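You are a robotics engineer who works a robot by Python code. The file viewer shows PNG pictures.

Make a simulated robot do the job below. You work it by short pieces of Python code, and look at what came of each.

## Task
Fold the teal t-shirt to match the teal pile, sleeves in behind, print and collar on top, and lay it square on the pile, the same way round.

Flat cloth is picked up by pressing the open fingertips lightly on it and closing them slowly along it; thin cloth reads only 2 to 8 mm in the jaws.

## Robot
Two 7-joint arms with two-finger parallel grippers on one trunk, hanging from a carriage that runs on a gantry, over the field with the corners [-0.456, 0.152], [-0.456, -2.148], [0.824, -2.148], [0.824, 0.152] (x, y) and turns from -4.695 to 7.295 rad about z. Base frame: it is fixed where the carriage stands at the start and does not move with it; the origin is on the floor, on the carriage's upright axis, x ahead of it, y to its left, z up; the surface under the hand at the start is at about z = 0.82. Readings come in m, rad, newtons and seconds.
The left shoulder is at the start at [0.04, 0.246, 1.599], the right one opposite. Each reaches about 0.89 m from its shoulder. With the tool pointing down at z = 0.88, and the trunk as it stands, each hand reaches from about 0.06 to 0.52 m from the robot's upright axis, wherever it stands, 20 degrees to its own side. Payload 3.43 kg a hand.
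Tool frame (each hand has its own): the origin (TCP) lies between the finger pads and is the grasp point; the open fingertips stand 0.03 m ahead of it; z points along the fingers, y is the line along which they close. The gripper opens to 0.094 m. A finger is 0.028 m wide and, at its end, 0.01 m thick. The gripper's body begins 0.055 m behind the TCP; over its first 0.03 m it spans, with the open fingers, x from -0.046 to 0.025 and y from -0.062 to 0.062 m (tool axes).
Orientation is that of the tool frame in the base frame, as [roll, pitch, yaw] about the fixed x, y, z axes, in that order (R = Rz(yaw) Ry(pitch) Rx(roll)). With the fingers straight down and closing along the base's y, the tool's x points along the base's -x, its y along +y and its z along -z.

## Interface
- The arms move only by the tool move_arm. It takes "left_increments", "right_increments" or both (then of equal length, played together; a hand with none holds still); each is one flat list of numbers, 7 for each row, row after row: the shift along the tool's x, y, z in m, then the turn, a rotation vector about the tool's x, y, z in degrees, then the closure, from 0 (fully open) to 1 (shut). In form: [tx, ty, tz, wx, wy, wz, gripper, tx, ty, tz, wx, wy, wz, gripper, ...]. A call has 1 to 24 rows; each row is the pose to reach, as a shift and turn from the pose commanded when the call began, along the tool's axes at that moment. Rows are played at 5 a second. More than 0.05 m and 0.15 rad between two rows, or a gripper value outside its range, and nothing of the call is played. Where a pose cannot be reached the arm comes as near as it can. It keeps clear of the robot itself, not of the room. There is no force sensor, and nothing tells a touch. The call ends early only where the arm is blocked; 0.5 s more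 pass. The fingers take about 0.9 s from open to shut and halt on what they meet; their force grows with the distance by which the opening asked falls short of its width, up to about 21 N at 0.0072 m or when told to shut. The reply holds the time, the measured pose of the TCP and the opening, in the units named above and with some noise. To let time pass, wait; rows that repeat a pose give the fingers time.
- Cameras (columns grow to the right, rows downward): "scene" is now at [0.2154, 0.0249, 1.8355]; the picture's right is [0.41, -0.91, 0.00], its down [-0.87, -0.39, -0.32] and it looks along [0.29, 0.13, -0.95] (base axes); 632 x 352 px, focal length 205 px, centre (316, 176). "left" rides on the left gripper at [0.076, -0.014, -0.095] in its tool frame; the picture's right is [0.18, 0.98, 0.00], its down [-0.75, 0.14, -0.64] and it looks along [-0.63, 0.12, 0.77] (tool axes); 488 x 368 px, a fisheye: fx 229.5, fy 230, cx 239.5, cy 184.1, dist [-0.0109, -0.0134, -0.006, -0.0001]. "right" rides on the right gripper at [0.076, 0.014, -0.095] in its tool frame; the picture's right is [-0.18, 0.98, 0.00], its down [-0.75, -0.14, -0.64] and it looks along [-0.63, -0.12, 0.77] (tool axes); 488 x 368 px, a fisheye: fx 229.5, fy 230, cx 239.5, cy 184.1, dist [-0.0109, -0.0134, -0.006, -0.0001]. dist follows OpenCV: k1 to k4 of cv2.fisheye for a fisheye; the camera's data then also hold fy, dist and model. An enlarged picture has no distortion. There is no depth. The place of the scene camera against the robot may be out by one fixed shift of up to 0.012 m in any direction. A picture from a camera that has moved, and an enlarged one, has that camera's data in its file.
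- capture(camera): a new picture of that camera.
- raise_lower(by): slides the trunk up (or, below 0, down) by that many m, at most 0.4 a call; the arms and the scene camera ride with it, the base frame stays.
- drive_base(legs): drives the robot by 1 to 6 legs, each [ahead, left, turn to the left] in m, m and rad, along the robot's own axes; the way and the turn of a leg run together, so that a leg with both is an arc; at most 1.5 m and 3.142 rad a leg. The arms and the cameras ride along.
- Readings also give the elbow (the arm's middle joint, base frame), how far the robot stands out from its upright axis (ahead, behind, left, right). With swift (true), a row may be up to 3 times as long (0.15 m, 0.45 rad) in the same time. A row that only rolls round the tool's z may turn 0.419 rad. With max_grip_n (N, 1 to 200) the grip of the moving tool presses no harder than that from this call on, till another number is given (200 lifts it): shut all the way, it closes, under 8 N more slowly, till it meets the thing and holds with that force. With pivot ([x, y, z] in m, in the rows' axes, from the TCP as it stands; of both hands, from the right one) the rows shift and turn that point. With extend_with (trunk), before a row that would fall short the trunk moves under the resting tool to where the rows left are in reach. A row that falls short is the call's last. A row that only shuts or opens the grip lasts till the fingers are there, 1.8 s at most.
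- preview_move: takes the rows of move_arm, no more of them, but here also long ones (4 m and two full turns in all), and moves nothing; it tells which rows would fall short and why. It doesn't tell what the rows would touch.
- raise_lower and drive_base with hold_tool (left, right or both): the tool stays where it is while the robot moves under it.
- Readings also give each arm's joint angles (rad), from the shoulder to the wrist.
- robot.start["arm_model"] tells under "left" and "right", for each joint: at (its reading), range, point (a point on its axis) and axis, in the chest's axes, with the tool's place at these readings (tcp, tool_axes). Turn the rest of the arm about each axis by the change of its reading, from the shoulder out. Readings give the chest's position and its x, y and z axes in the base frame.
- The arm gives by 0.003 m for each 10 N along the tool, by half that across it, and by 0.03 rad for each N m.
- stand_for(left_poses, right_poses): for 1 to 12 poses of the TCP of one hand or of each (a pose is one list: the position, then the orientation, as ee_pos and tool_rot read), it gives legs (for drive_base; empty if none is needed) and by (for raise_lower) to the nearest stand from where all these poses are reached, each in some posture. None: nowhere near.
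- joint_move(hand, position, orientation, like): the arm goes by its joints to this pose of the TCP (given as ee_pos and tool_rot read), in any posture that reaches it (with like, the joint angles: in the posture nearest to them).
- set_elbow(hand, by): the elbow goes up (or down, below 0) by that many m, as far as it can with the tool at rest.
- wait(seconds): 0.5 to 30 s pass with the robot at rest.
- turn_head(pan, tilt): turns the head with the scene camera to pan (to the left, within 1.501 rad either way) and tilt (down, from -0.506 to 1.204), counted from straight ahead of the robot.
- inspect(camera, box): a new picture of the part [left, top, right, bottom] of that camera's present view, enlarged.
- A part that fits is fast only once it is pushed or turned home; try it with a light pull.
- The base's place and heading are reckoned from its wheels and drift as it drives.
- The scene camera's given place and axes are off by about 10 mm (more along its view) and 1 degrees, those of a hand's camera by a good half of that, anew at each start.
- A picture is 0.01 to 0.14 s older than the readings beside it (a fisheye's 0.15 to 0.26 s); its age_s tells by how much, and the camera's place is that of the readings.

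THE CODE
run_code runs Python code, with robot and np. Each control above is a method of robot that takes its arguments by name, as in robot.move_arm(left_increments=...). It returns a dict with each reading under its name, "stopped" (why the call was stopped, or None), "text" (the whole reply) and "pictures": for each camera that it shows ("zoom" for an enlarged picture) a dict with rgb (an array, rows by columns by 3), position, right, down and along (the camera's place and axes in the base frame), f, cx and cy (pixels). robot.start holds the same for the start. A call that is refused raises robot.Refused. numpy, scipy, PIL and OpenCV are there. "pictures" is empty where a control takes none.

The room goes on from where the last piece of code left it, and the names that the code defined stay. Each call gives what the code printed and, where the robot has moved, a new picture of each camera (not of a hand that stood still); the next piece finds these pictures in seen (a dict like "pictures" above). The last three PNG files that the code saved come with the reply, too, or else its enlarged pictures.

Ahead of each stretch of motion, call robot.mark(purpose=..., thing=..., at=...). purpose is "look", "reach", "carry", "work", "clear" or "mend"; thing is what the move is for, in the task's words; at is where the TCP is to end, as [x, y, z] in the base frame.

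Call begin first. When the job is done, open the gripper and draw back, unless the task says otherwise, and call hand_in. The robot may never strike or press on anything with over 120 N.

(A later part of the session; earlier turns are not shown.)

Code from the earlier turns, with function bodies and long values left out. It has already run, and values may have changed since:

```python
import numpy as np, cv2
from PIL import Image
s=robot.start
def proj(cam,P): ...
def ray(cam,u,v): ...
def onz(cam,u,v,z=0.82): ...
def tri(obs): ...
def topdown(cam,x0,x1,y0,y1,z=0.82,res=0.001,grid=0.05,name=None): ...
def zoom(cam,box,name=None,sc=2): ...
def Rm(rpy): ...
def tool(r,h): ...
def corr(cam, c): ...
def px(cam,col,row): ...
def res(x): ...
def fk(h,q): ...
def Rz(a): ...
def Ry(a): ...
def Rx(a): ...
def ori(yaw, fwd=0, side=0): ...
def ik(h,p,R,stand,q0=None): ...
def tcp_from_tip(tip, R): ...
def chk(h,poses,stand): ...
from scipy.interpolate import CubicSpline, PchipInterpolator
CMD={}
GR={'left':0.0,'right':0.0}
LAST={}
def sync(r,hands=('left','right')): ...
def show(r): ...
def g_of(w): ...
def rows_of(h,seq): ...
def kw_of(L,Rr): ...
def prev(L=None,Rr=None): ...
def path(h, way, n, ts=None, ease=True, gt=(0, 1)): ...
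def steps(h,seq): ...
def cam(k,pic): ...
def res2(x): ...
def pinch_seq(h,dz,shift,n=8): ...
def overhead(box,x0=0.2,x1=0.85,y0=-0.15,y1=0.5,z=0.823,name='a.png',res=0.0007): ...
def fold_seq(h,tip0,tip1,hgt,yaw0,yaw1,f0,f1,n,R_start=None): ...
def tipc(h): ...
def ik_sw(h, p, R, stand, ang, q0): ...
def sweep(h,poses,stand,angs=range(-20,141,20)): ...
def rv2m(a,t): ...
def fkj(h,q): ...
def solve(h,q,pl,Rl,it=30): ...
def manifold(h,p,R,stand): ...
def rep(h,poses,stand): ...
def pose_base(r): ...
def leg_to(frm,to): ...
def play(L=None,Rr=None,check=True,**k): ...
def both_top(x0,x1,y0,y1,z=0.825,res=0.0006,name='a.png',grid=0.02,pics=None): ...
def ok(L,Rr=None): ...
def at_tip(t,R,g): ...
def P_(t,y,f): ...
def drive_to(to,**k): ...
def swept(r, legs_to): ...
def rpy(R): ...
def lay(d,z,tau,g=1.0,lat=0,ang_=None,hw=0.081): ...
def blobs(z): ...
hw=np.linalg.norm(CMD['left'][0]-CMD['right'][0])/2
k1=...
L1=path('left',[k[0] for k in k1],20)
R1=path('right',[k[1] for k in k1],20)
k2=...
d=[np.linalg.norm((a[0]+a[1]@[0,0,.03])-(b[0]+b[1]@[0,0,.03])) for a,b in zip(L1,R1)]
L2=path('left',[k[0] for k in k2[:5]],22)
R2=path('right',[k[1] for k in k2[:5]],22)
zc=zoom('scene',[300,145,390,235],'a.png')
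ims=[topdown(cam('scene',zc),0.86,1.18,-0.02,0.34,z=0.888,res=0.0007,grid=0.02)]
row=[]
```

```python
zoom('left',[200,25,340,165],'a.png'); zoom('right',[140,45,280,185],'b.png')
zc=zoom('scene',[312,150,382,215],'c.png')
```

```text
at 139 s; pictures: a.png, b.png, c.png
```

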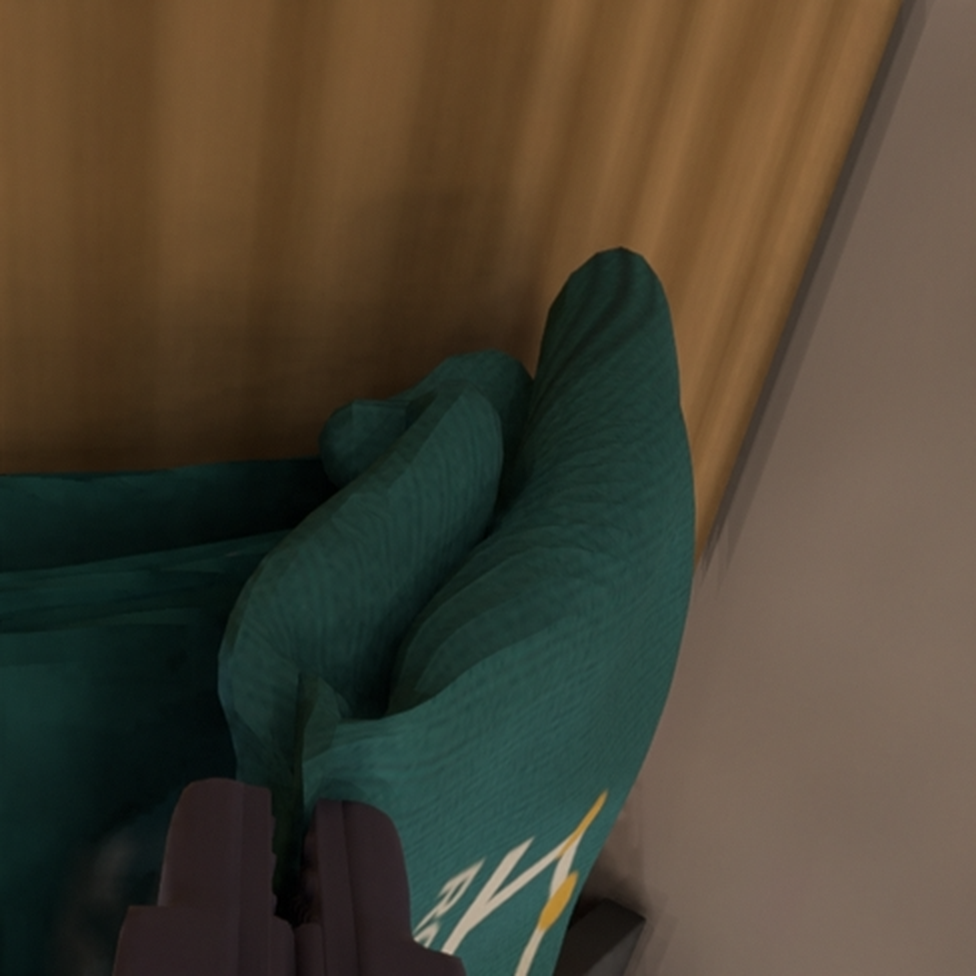

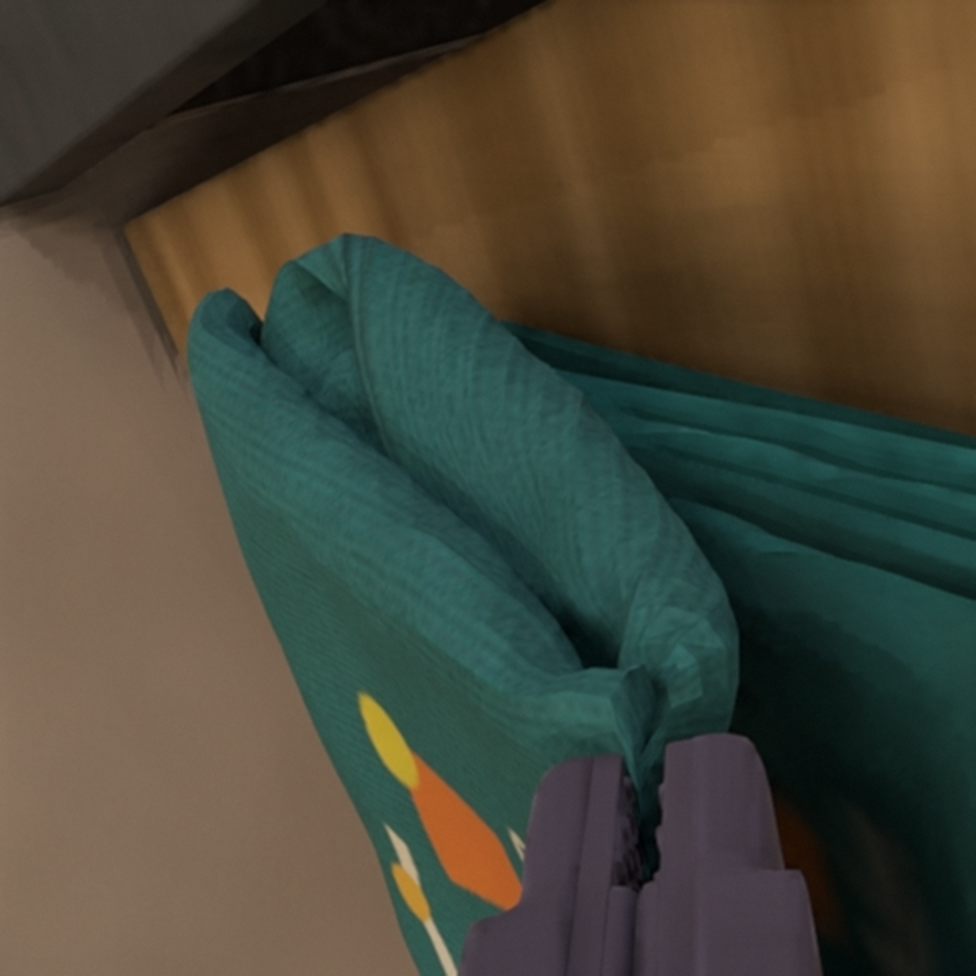

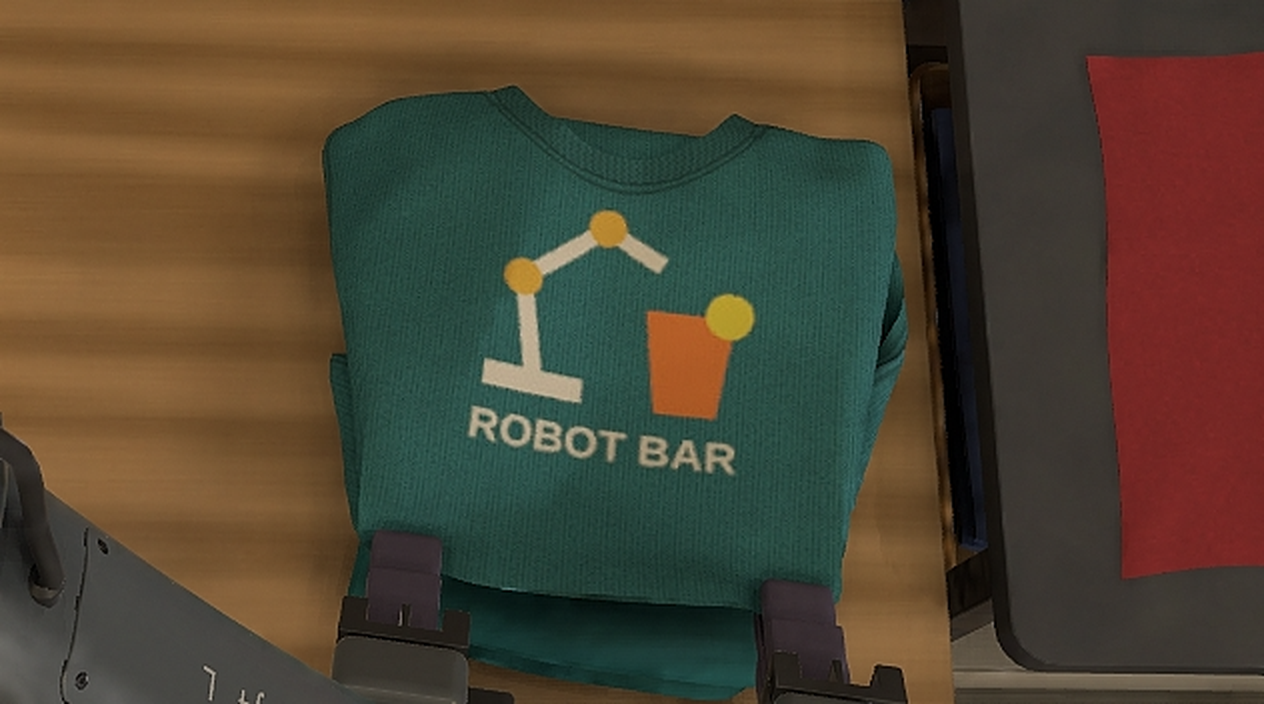

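```python
za=cam('left',zoom('left',[200,25,340,165])); zb=cam('right',zoom('right',[140,45,280,185])); zs=cam('scene',zc)
print('upper joint',tri([(zs,304,114.5),(za,295,412),(zb,205,445)]))
print('lower joint',tri([(zs,261.5,137.5),(za,281.5,450)]))
print('lemon',tri([(zs,365,158.5),(zb,192.5,369)]))
for n_,uv in dict(ctipL=(512,86),ctipR=(738,116),shL=(324,150),shR=(890,155),hemL=(331,355),hemR=(906,340)).items():
    print(n_,onz(zs,uv[0]/2,uv[1]/2,0.89))
```

```text
upper joint (array([1.0136, 0.2342, 0.9027]), [array([-16.4,  -6.5]), array([-12.5,  24.5]), array([-2.4, -5.2])])
lower joint (array([0.9909, 0.1986, 0.918 ]), [array([3.5, 2.8]), array([ 5.3, -7.2])])
lemon (array([1.0735, 0.1823, 0.9119]), [array([-6.,  3.]), array([-11. , -10.1])])
ctipL [0.9876 0.302  0.89  ]
ctipR [1.0918 0.2887 0.89  ]
shL [0.9009 0.2689 0.89  ]
shR [1.1608 0.2706 0.89  ]
hemL [0.9048 0.1714 0.89  ]
hemR [1.1619 0.1822 0.89  ]
at 139 s; pictures: 262_zoom.png, 263_zoom.png
```

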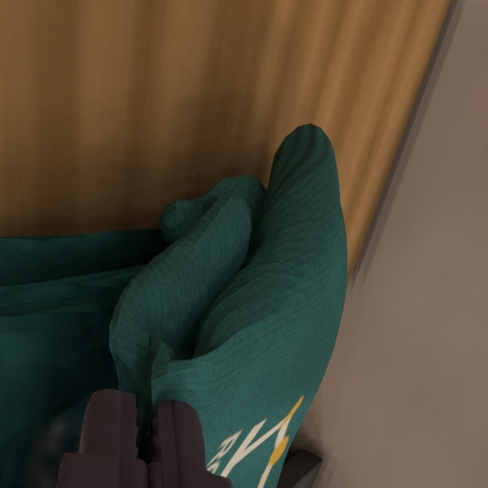

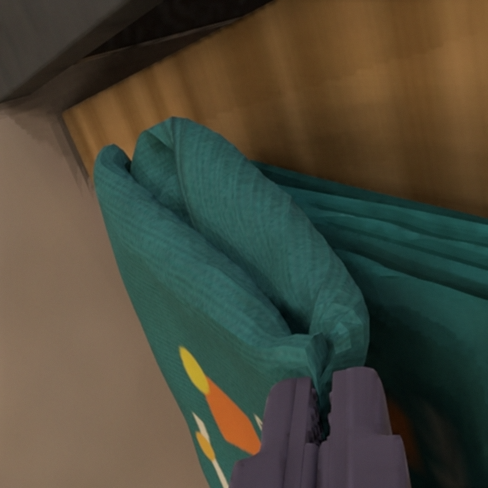

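```python
def pair(c,yaw,tau,g=1.0,hw_=None):
    w=hw if hw_ is None else hw_; V=Rz(yaw)@[1,0,0]; c=np.array(c,float)
    return at_tip(c-V*w,Rz(yaw)@Rx(tau)@ori(0,0),g),at_tip(c+V*w,Rz(yaw)@Rx(tau)@ori(180,0),g)
def path2(keys,n,**k): return path('left',[q[0] for q in keys],n,**k),path('right',[q[1] for q in keys],n,**k)
b=pose_base(LAST['r']); ce=b[:2]+0.225*np.array([np.cos(np.radians(b[2])),np.sin(np.radians(b[2]))])
keys=[pair([1.002,0.045,0.99],-7.3,40),pair([0.995,0.02,1.08],-8,25),pair([0.965,-0.03,1.15],-13,10),pair([*ce,1.155],b[2]-90,0)]
L,Rr=path2(keys,17); print(steps('left',L),steps('right',Rr)); prev(L,Rr)
d=[np.linalg.norm((a[0]+a[1]@[0,0,.03])-(b_[0]+b_[1]@[0,0,.03])) for a,b_ in zip(L,Rr)]; print(min(d),max(d))
```

```text
(np.float64(0.02791210409302197), 0.0782546436906437) (np.float64(0.03076976571824584), 0.08020838699939163)
every row is in reach
0.1562449417920824 0.16189767928557874
at 139 s; pictures: scene
```

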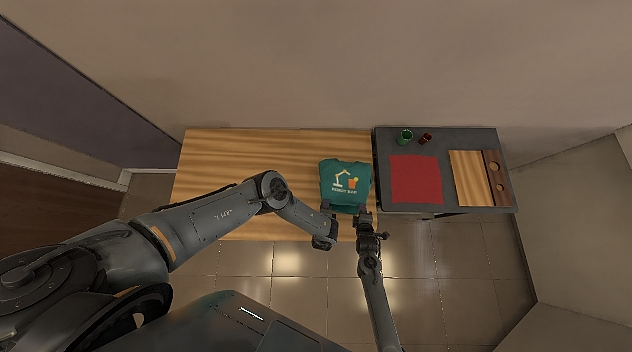

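```python
def pstate():
    a,b=tipc('left'),tipc('right'); c=(a+b)/2; v=b-a; yaw=np.degrees(np.arctan2(v[1],v[0]))
    f=Rz(-yaw)@CMD['left'][1][:,2]; return [*c,yaw,np.degrees(np.arctan2(f[1],-f[2])),np.linalg.norm(v[:2])/2]
def ppath(keys,n,g=None,ease=True,gt=(0,1)):
    k0=pstate(); K=np.array([k0]+[list(k)+[k0[5]]*(6-len(k)) for k in keys],float)
    d=np.linalg.norm(np.diff(K[:,:3],axis=0),axis=1)+np.abs(np.diff(K[:,4]))*0.0025+np.abs(np.diff(K[:,5]))+1e-4; ts=np.r_[0,np.cumsum(d)]/d.sum()
    u=np.arange(1,n+1)/n; t=0.45*u+0.55*(3*u**2-2*u**3) if ease else u
    S=PchipInterpolator(ts,K)(np.clip(t,0,1)) if len(K)>2 else K[0]+np.outer(t,K[1]-K[0])
    out=[[],[]]
    for i,s_ in enumerate(S):
        pr_=pair(s_[:3],s_[3],s_[4],1.0,s_[5])
        for j,h in enumerate(('left','right')):
            gg=GR[h] if g is None else GR[h]+(g-GR[h])*float(np.clip((u[i]-gt[0])/(gt[1]-gt[0]),0,1))
            out[j].append((pr_[j][0],pr_[j][1],gg))
    return out
L,Rr=ppath([[1.002,0.045,0.99,-7.3,40],[0.995,0.02,1.08,-8,25],[0.965,-0.03,1.15,-13,10],[*ce,1.155,b[2]-90,0]],17)
robot.mark(purpose='mend',thing='take the teal t-shirt back to the table to refold it',at=[0.54,0.175,0.88])
r=play(L,Rr)
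r=drive_to([0.62,-0.375,90])
print(pstate())
zoom('scene',[380,130,500,250],'a.png')
```

```text
t 143.3 stopped None base [0.8112, -0.3009, 1.158] chest [0.8114, -0.3021, 1.6028] out [0.376, 0.094, 0.42, 0.388]
  left [ 0.8986 -0.0022  1.1603] dev [ 71.4  61.3 -24.7] ang 20.6 w 0.0032 q [0.141, 0.38, -1.084, 2.096, 0.187, -1.761, -0.415] elb [0.5349, -0.0711, 1.2825]
  right [ 1.053  -0.039   1.1728] dev [ 77.5  89.2 -12.2] ang 18.2 w 0.0034 q [-0.208, 0.253, -0.538, 2.199, 0.164, -1.672, -1.353] elb [1.0992, -0.4288, 1.2727]
t 145.2 stopped None base [0.6205, -0.3719, 1.569] chest [0.6206, -0.3724, 1.6026] out [0.375, 0.094, 0.419, 0.388]
  left [ 0.5846 -0.0628  1.1615] dev [0. 0. 0.] ang 0.0 w 0.0032 q [0.141, 0.38, -1.084, 2.096, 0.187, -1.758, -0.415] elb [0.2765, -0.271, 1.2794]
  right [ 0.7388 -0.0354  1.1715] dev [0. 0. 0.] ang 0.0 w 0.0034 q [-0.208, 0.255, -0.541, 2.199, 0.164, -1.67, -1.349] elb [0.9362, -0.3742, 1.2715]
[ 0.6206 -0.3724 89.7193  1.6026]
[np.float64(0.660096373416462), np.float64(-0.04168873216450575), np.float64(1.1374793221981998), np.float64(9.697215046478867), np.float64(15.652048420345395), np.float64(0.07843014060843158)]
at 145 s; pictures: scene, right, left, a.png
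```

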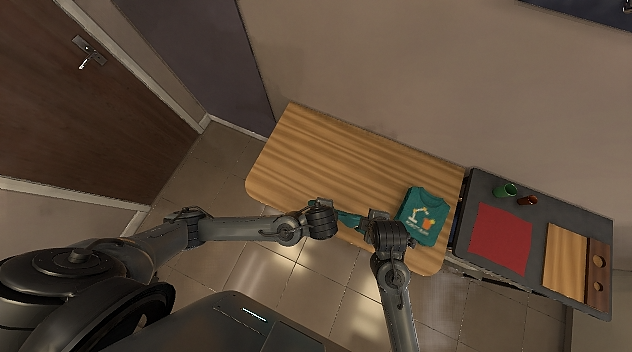

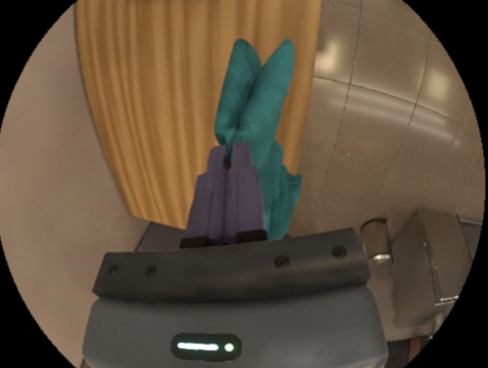

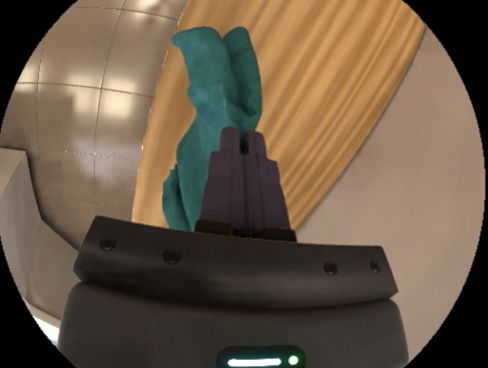

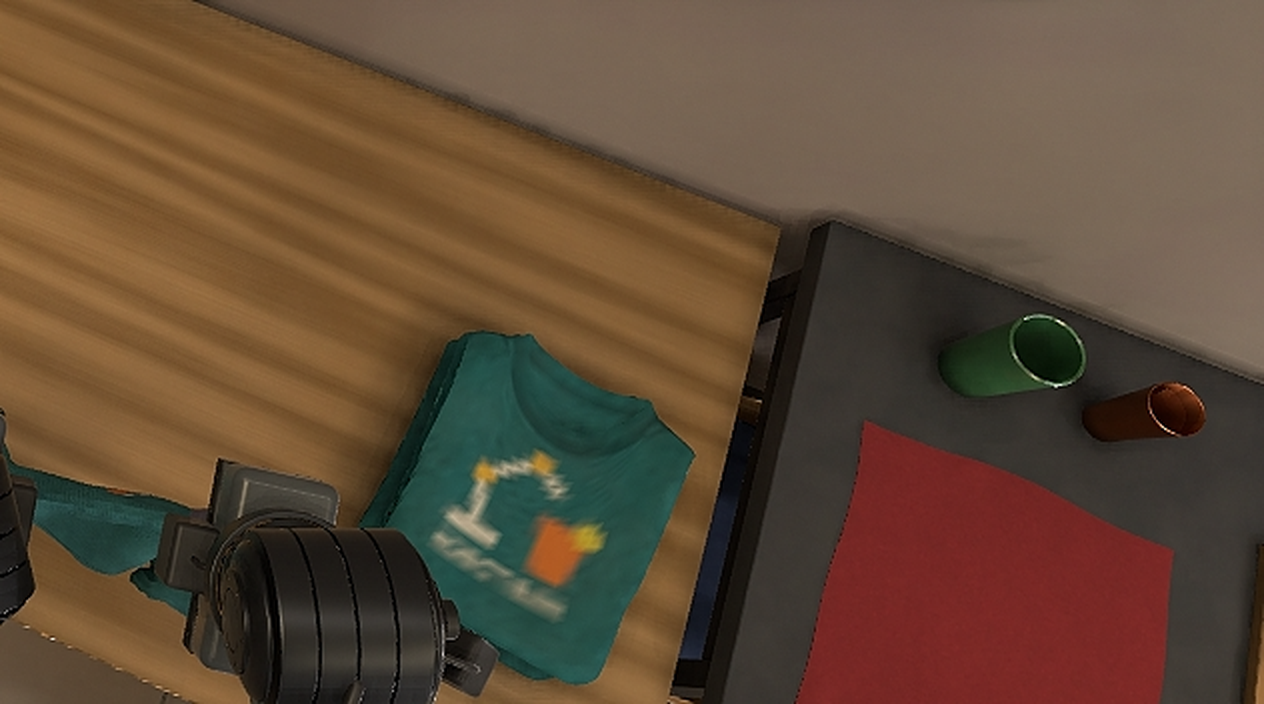

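```python
def play(L=None,Rr=None,check=True,tol=0.012,**k):
    if check:
        t=robot.preview_move(**kw_of(L,Rr))['text']
        if 'every row is in reach' not in t: raise RuntimeError(t)
    r=robot.move_arm(**kw_of(L,Rr),**k)
    for h,q in(('left',L),('right',Rr)):
        if q: CMD[h]=(np.array(q[-1][0]),q[-1][1]); GR[h]=q[-1][2]
    show(r)
    dev=max(np.linalg.norm(np.array(r[h+'_ee_pos'])-CMD[h][0]) for h in CMD)
    extra=[k_ for k_ in r if k_ not in s and 'allow' not in k_]
    if extra: print({k_:r[k_] for k_ in extra})
    if r['stopped'] or dev>tol:
        sync(r); raise RuntimeError(str(r['stopped'])+' dev %.3f'%dev)
    return r
L,Rr=ppath([[0.63,-0.11,1.125,2,3,0.080],[0.62,-0.135,1.09,0,0,0.080]],8)
r=play(L,Rr)
r=robot.raise_lower(by=-0.12); sync(r); show(r)
L,Rr=ppath([[0.62,-0.07,0.935,0,0],[0.62,0.03,0.89,0,0],[0.62,0.12,0.862,0,0],[0.62,0.165,0.845,0,0]],20)
r=play(L,Rr)
zc=overhead([290,140,400,260],x0=0.44,x1=0.8,y0=-0.17,y1=0.27,res=0.0005,z=0.835)
both_top(0.44,0.8,-0.15,0.25,z=0.835,res=0.0007,name='b.png'); zoom('scene',[300,160,390,245],'c.png')
```

```text
t 150.2 stopped None base [0.6201, -0.3722, 1.569] chest [0.6202, -0.3727, 1.6026] out [0.291, 0.097, 0.405, 0.403]
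  left [ 0.5402 -0.1342  1.1195] dev [ 0.2  0.8 -0.5] ang 0.2 w 0.0031 q [-0.258, 0.314, -0.759, 2.143, 0.223, -1.745, -0.979] elb [0.2927, -0.3949, 1.2788]
  right [ 0.6992 -0.1363  1.1216] dev [-0.8 -1.3  1.6] ang 0.3 w 0.0033 q [-0.255, 0.309, -0.763, 2.143, 0.208, -1.751, -0.965] elb [0.9506, -0.3927, 1.2785]
t 152.2 stopped None base [0.62, -0.3722, 1.569] chest [0.6207, -0.3722, 1.4825] out [0.291, 0.096, 0.406, 0.404]
  left [ 0.5406 -0.1344  1.0003] dev [0. 0. 0.] ang 0.0 w 0.0031 q [-0.255, 0.316, -0.764, 2.142, 0.232, -1.745, -0.983] elb [0.2898, -0.3948, 1.1573]
  right [ 0.7002 -0.1357  1.0016] dev [0. 0. 0.] ang 0.0 w 0.0033 q [-0.251, 0.311, -0.77, 2.143, 0.218, -1.751, -0.97] elb [0.9494, -0.3929, 1.1582]
t 157.3 stopped None base [0.62, -0.3722, 1.569] chest [0.6208, -0.3721, 1.4825] out [0.585, 0.094, 0.311, 0.312]
  left [0.5409 0.164  0.8745] dev [ 0.7 -1.  -0.5] ang 0.2 w 0.0031 q [0.461, -0.152, -0.279, 0.798, 0.031, -1.279, -1.279] elb [0.4347, -0.1572, 1.1955]
  right [0.6976 0.1632 0.8729] dev [-2.2 -1.8 -2.1] ang 0.5 w 0.0033 q [0.475, -0.162, -0.29, 0.771, 0.021, -1.271, -1.271] elb [0.8045, -0.1534, 1.1989]
at 157 s; pictures: scene, right, left, a.png, b.png, c.png
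```

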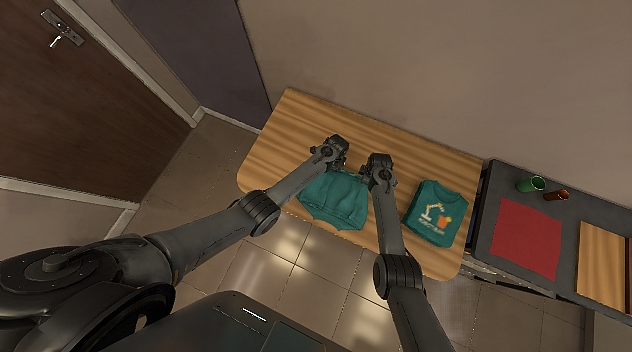

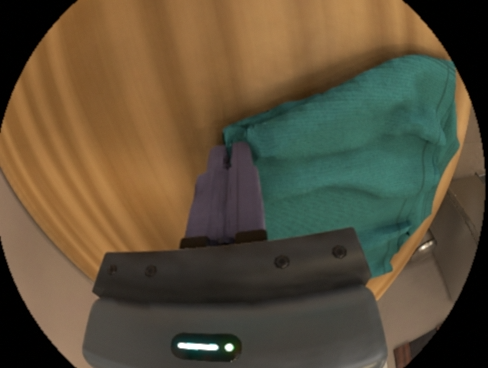

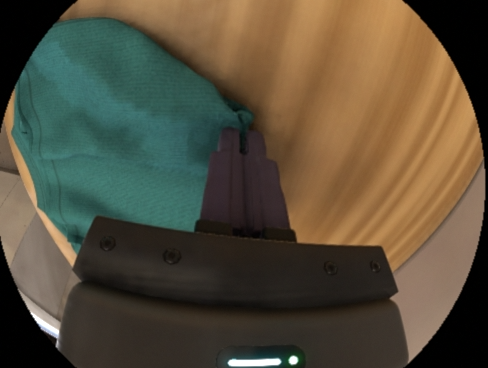

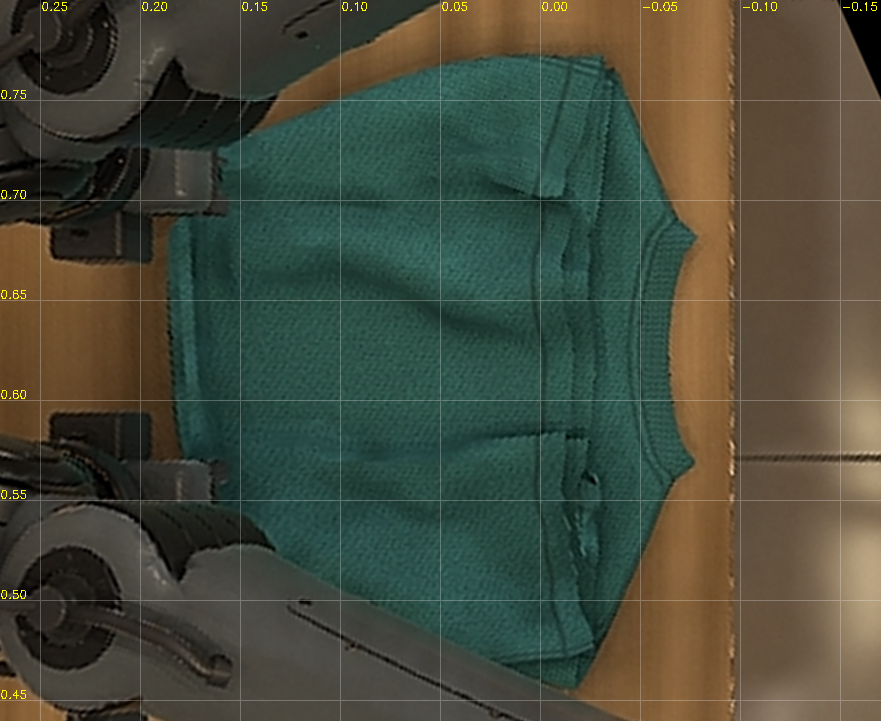

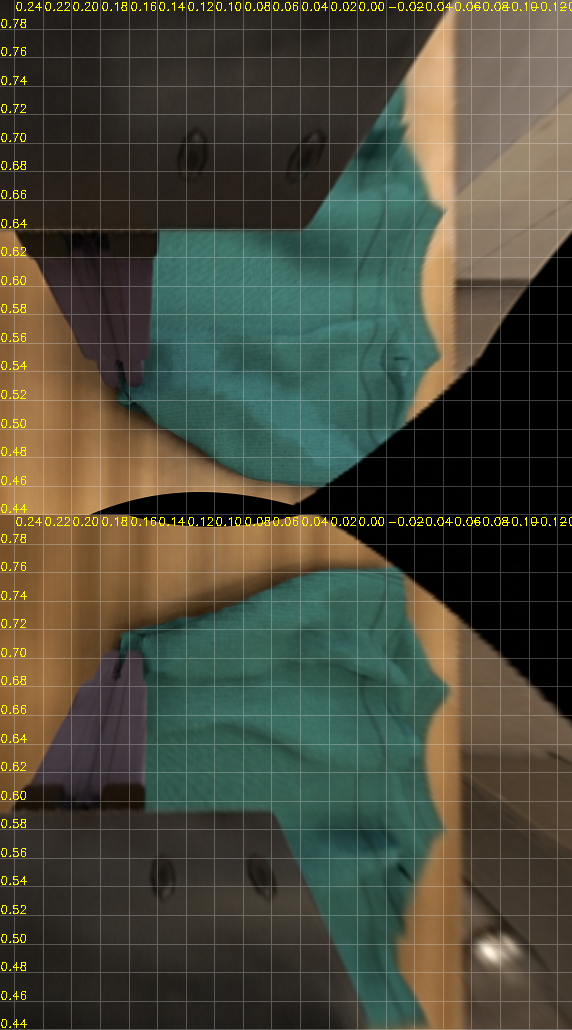

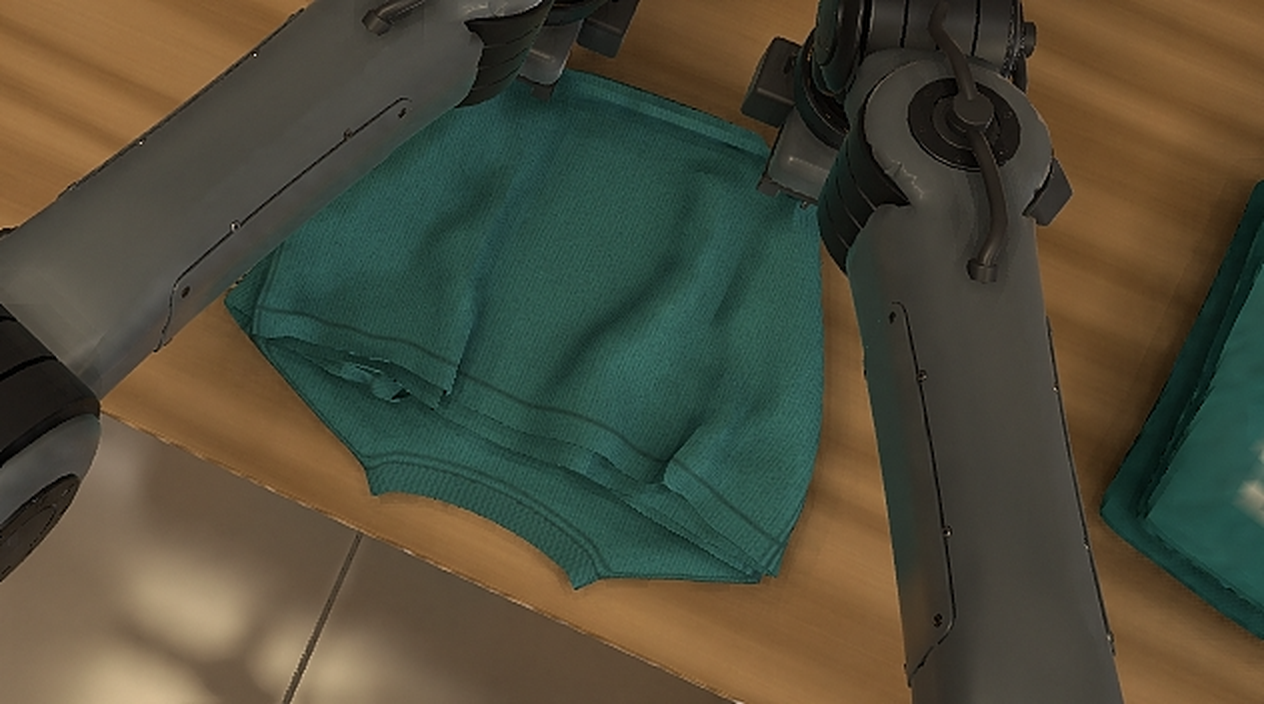

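```python
g26=g_of(0.027)
tl,tr=tipc('left'),tipc('right')
L=[at_tip(tl+[0,0.001*k,-0.001*k],ori(0,0),g26) for k in range(1,5)]; Rr=[at_tip(tr+[0,0.001*k,-0.001*k],ori(180,0),g26) for k in range(1,5)]
RL=ori(-45,0); RR_=ori(225,0)
L+=[(p,R,g26) for p,R,g in path('left',[at_tip(tl+[0,0.002,0.04],ori(-3,0),1),at_tip([0.51,0.07,0.915],ori(-28,0),1),at_tip([0.487,-0.003,0.885],RL,1)],13)]
Rr+=[(p,R,g26) for p,R,g in path('right',[at_tip(tr+[0,0.002,0.04],ori(183,0),1),at_tip([0.725,0.07,0.915],ori(208,0),1),at_tip([0.747,-0.012,0.885],RR_,1)],13)]
robot.mark(purpose='mend',thing='hem corners of the teal t-shirt, to open it again',at=[0.487,-0.003,0.865])
r=play(L,Rr)
zs=zoom('scene',[285,160,385,245],'a.png'); zl=zoom('left',[110,20,370,215],'b.png'); zr=zoom('right',[110,30,370,225],'c.png')
```

```text
t 161.2 stopped None base [0.62, -0.3722, 1.569] chest [0.6207, -0.3722, 1.4825] out [0.435, 0.094, 0.308, 0.313]
  left [ 0.4869 -0.0033  0.9143] dev [-0.1 -0.3 -0.7] ang 0.1 w 0.0272 q [-0.112, 0.035, -0.236, 1.669, -0.428, -1.55, -1.686] elb [0.3717, -0.3374, 1.1462]
  right [ 0.7459 -0.012   0.9124] dev [-1.1 -0.  -2.6] ang 0.5 w 0.0274 q [-0.112, 0.047, -0.284, 1.669, -0.429, -1.546, -1.649] elb [0.8761, -0.3434, 1.1424]
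at 161 s; pictures: scene, right, left, a.png, b.png, c.png
```

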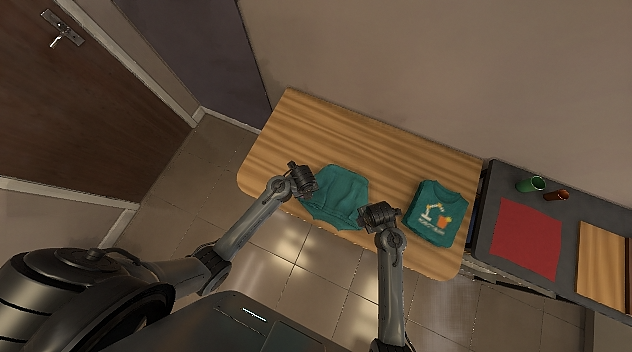

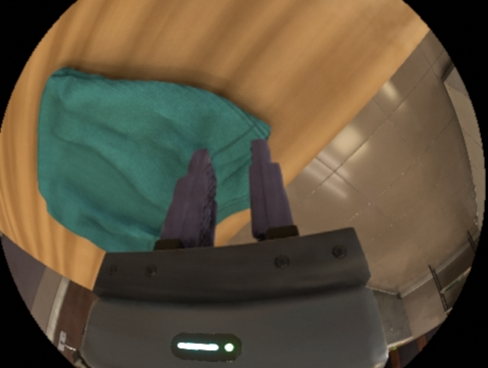

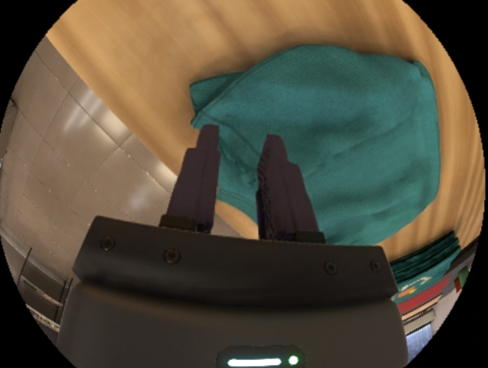

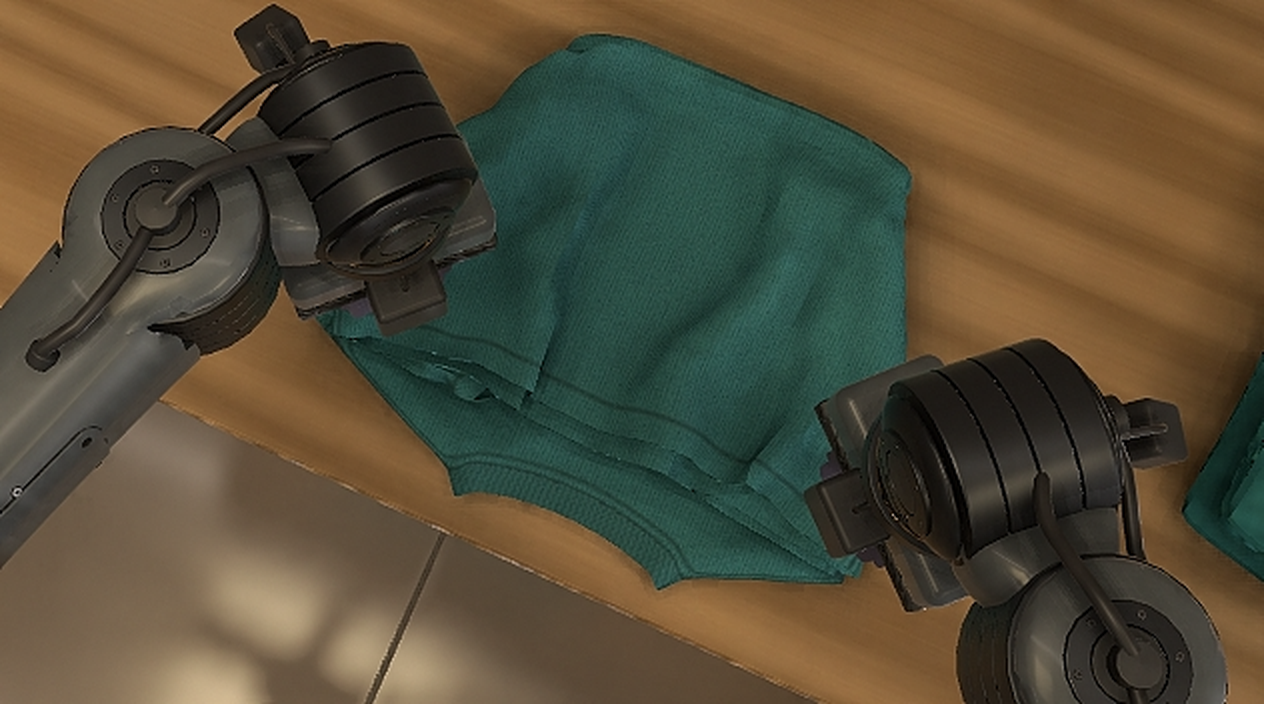

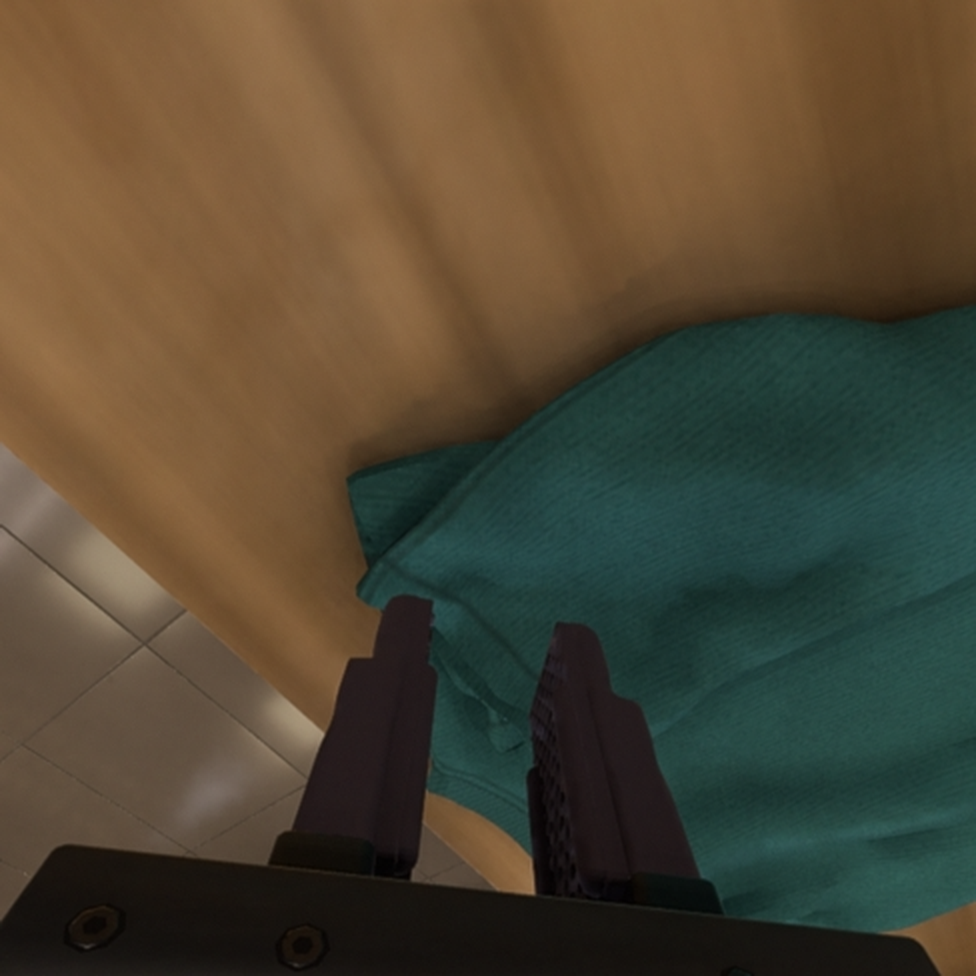

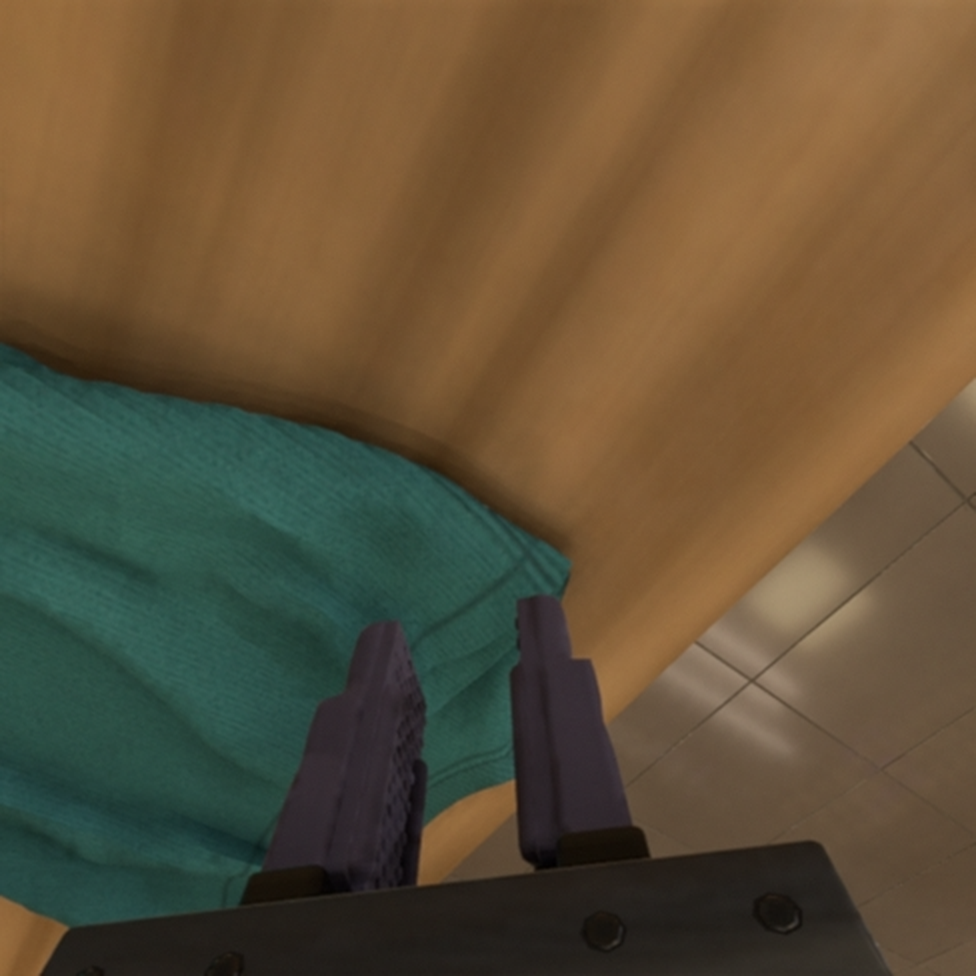

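```python
cl,cr,cs=cam('left',zl),cam('right',zr),cam('scene',zs)
for z_ in (0.825,0.835,0.845,0.855):
    print(z_,'Lcorner',onz(cl,178.5,298,z_)[:2],onz(cs,165.5,167.5,z_)[:2],'Lshoulder',onz(cl,173.5,239,z_)[:2],'Rcorner',onz(cr,285.5,281,z_)[:2],onz(cs,430,284,z_)[:2])
print('collar tip L',onz(cl,214,396,0.824),onz(cs,228,247,0.824),'R',onz(cs,330,294,0.824))
print('table edge',onz(cl,0,221,0.82),onz(cl,160,365,0.82),onz(cr,488,190,0.82),onz(cr,305,360,0.82),onz(cs,85,201,0.82),onz(cs,405,350,0.82))
```

```text
0.825 Lcorner [ 0.4708 -0.0442] [ 0.4743 -0.0274] Lshoulder [ 0.4417 -0.0217] Rcorner [ 0.7616 -0.0403] [ 0.774  -0.0258]
0.835 Lcorner [ 0.4681 -0.0396] [ 0.4757 -0.0288] Lshoulder [ 0.4406 -0.0184] Rcorner [ 0.7646 -0.0363] [ 0.7721 -0.0272]
0.845 Lcorner [ 0.4654 -0.035 ] [ 0.4772 -0.0302] Lshoulder [ 0.4395 -0.015 ] Rcorner [ 0.7676 -0.0323] [ 0.7703 -0.0287]
0.855 Lcorner [ 0.4626 -0.0304] [ 0.4787 -0.0317] Lshoulder [ 0.4384 -0.0117] Rcorner [ 0.7706 -0.0283] [ 0.7684 -0.0301]
collar tip L [ 0.5571 -0.0813  0.824 ] [ 0.5693 -0.0762  0.824 ] R [ 0.6839 -0.0767  0.824 ]
table edge [ 0.3795 -0.0987  0.82  ] [ 0.5074 -0.0984  0.82  ] [ 0.8661 -0.1002  0.82  ] [ 0.7157 -0.1001  0.82  ] [ 0.4112 -0.0938  0.82  ] [ 0.7741 -0.0962  0.82  ]
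at 161 s; pictures: none, as the robot has not moved
```

```python
r=play(path('left',[at_tip([0.485,-0.015,0.836],RL,g26)],5),path('right',[at_tip([0.746,-0.015,0.8315],RR_,g26)],5))
zoom('left',[150,60,330,195],'b.png'); zoom('right',[150,70,330,205],'c.png')
```

```text
t 162.7 stopped None base [0.6201, -0.3722, 1.569] chest [0.6208, -0.3722, 1.4825] out [0.425, 0.094, 0.336, 0.338]
  left [ 0.4836 -0.0159  0.8642] dev [-1.4 -0.9 -1.8] ang 0.2 w 0.0272 q [-0.099, 0.101, -0.312, 1.536, -0.393, -1.396, -1.641] elb [0.3497, -0.3364, 1.1411]
  right [ 0.7442 -0.0164  0.8608] dev [-1.8 -1.4 -0.7] ang 0.4 w 0.0274 q [-0.068, 0.105, -0.372, 1.501, -0.389, -1.386, -1.604] elb [0.8918, -0.3298, 1.1457]
at 163 s; pictures: scene, right, left, b.png, c.png
```

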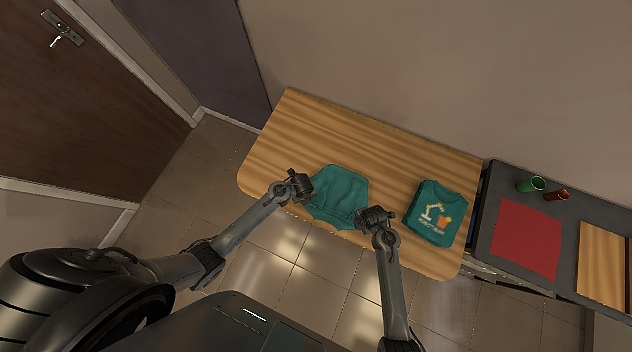

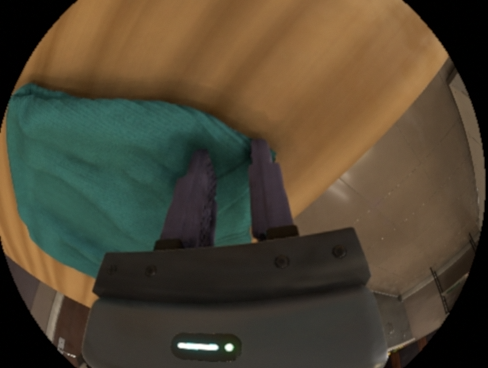

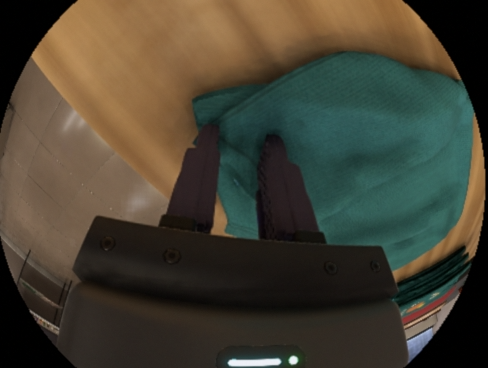

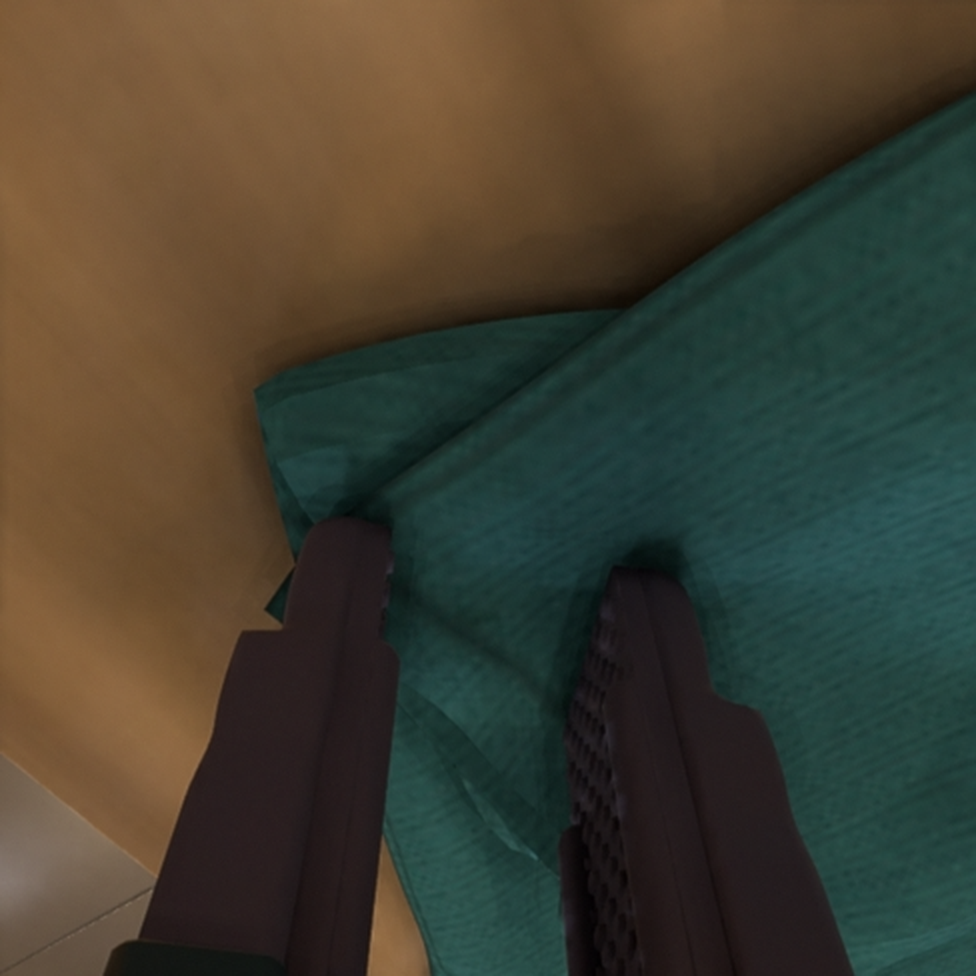

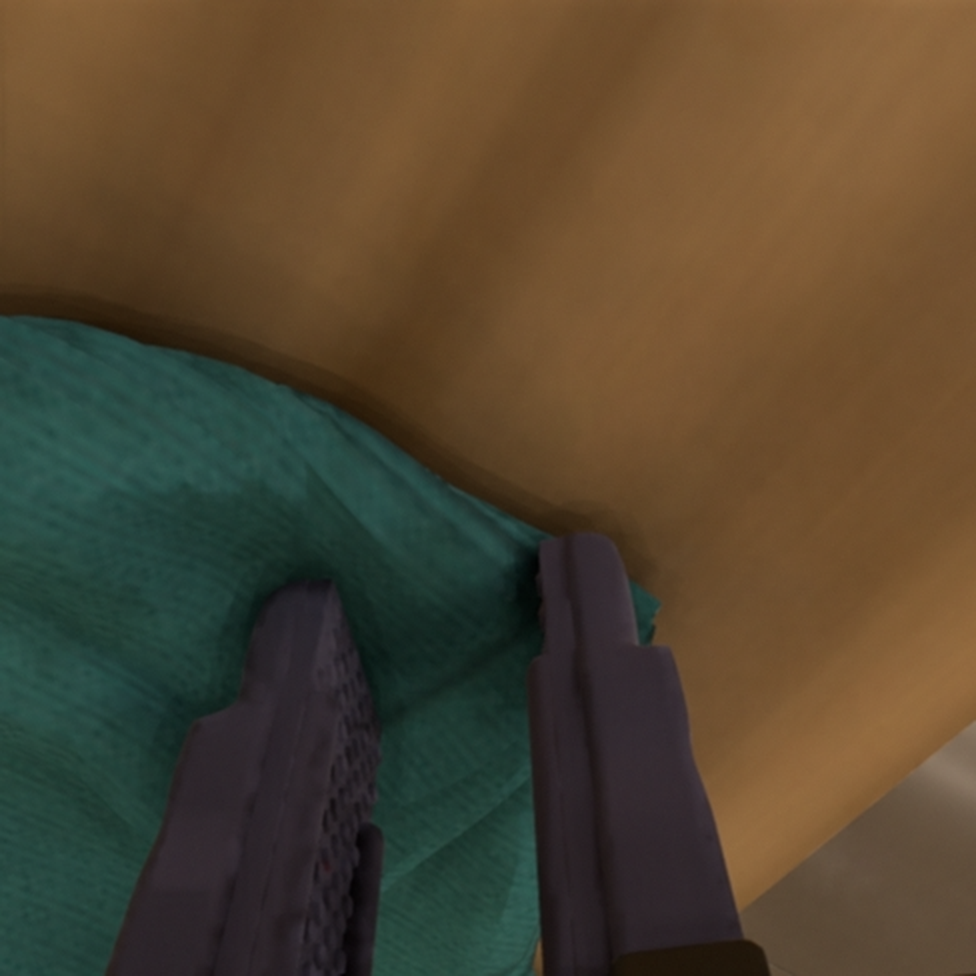

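```python
r=play(pinch_seq('left',0.0005,[-0.004,-0.004,0],n=5),pinch_seq('right',0,[0.004,-0.004,0],n=5))
zoom('left',[150,60,330,195],'b.png'); zoom('right',[150,70,330,205],'c.png')
assert min(r['left_grip_width'],r['right_grip_width'])>0.0018
L=path('left',[at_tip([0.478,-0.005,0.875],ori(-43,0),1),at_tip([0.47,0.06,0.93],ori(-30,0),1)],8)
Rr=path('right',[at_tip([0.753,-0.005,0.872],ori(223,0),1),at_tip([0.762,0.06,0.93],ori(210,0),1)],8)
r=play(L,Rr)
zs=zoom('scene',[275,140,395,250],'a.png')
```

```text
t 165.1 stopped None base [0.62, -0.3722, 1.569] chest [0.6207, -0.3721, 1.4825] out [0.421, 0.094, 0.337, 0.34]
  left [ 0.4799 -0.02    0.8655] dev [-1.1 -1.  -1. ] ang 0.2 w 0.0 q [-0.115, 0.105, -0.3, 1.555, -0.401, -1.4, -1.642] elb [0.3503, -0.343, 1.1434]
  right [ 0.7491 -0.0197  0.8602] dev [-0.9 -0.7 -1.3] ang 0.4 w 0.0033 q [-0.086, 0.112, -0.361, 1.52, -0.398, -1.386, -1.606] elb [0.8941, -0.3351, 1.1436]
Traceback (most recent call last):
  File "code71", line 4, in <module>
    assert min(r['left_grip_width'],r['right_grip_width'])>0.0018
           ^^^^^^^^^^^^^^^^^^^^^^^^^^^^^^^^^^^^^^^^^^^^^^^^^^^^^^
AssertionError
at 166 s; pictures: scene, right, left, b.png, c.png
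```

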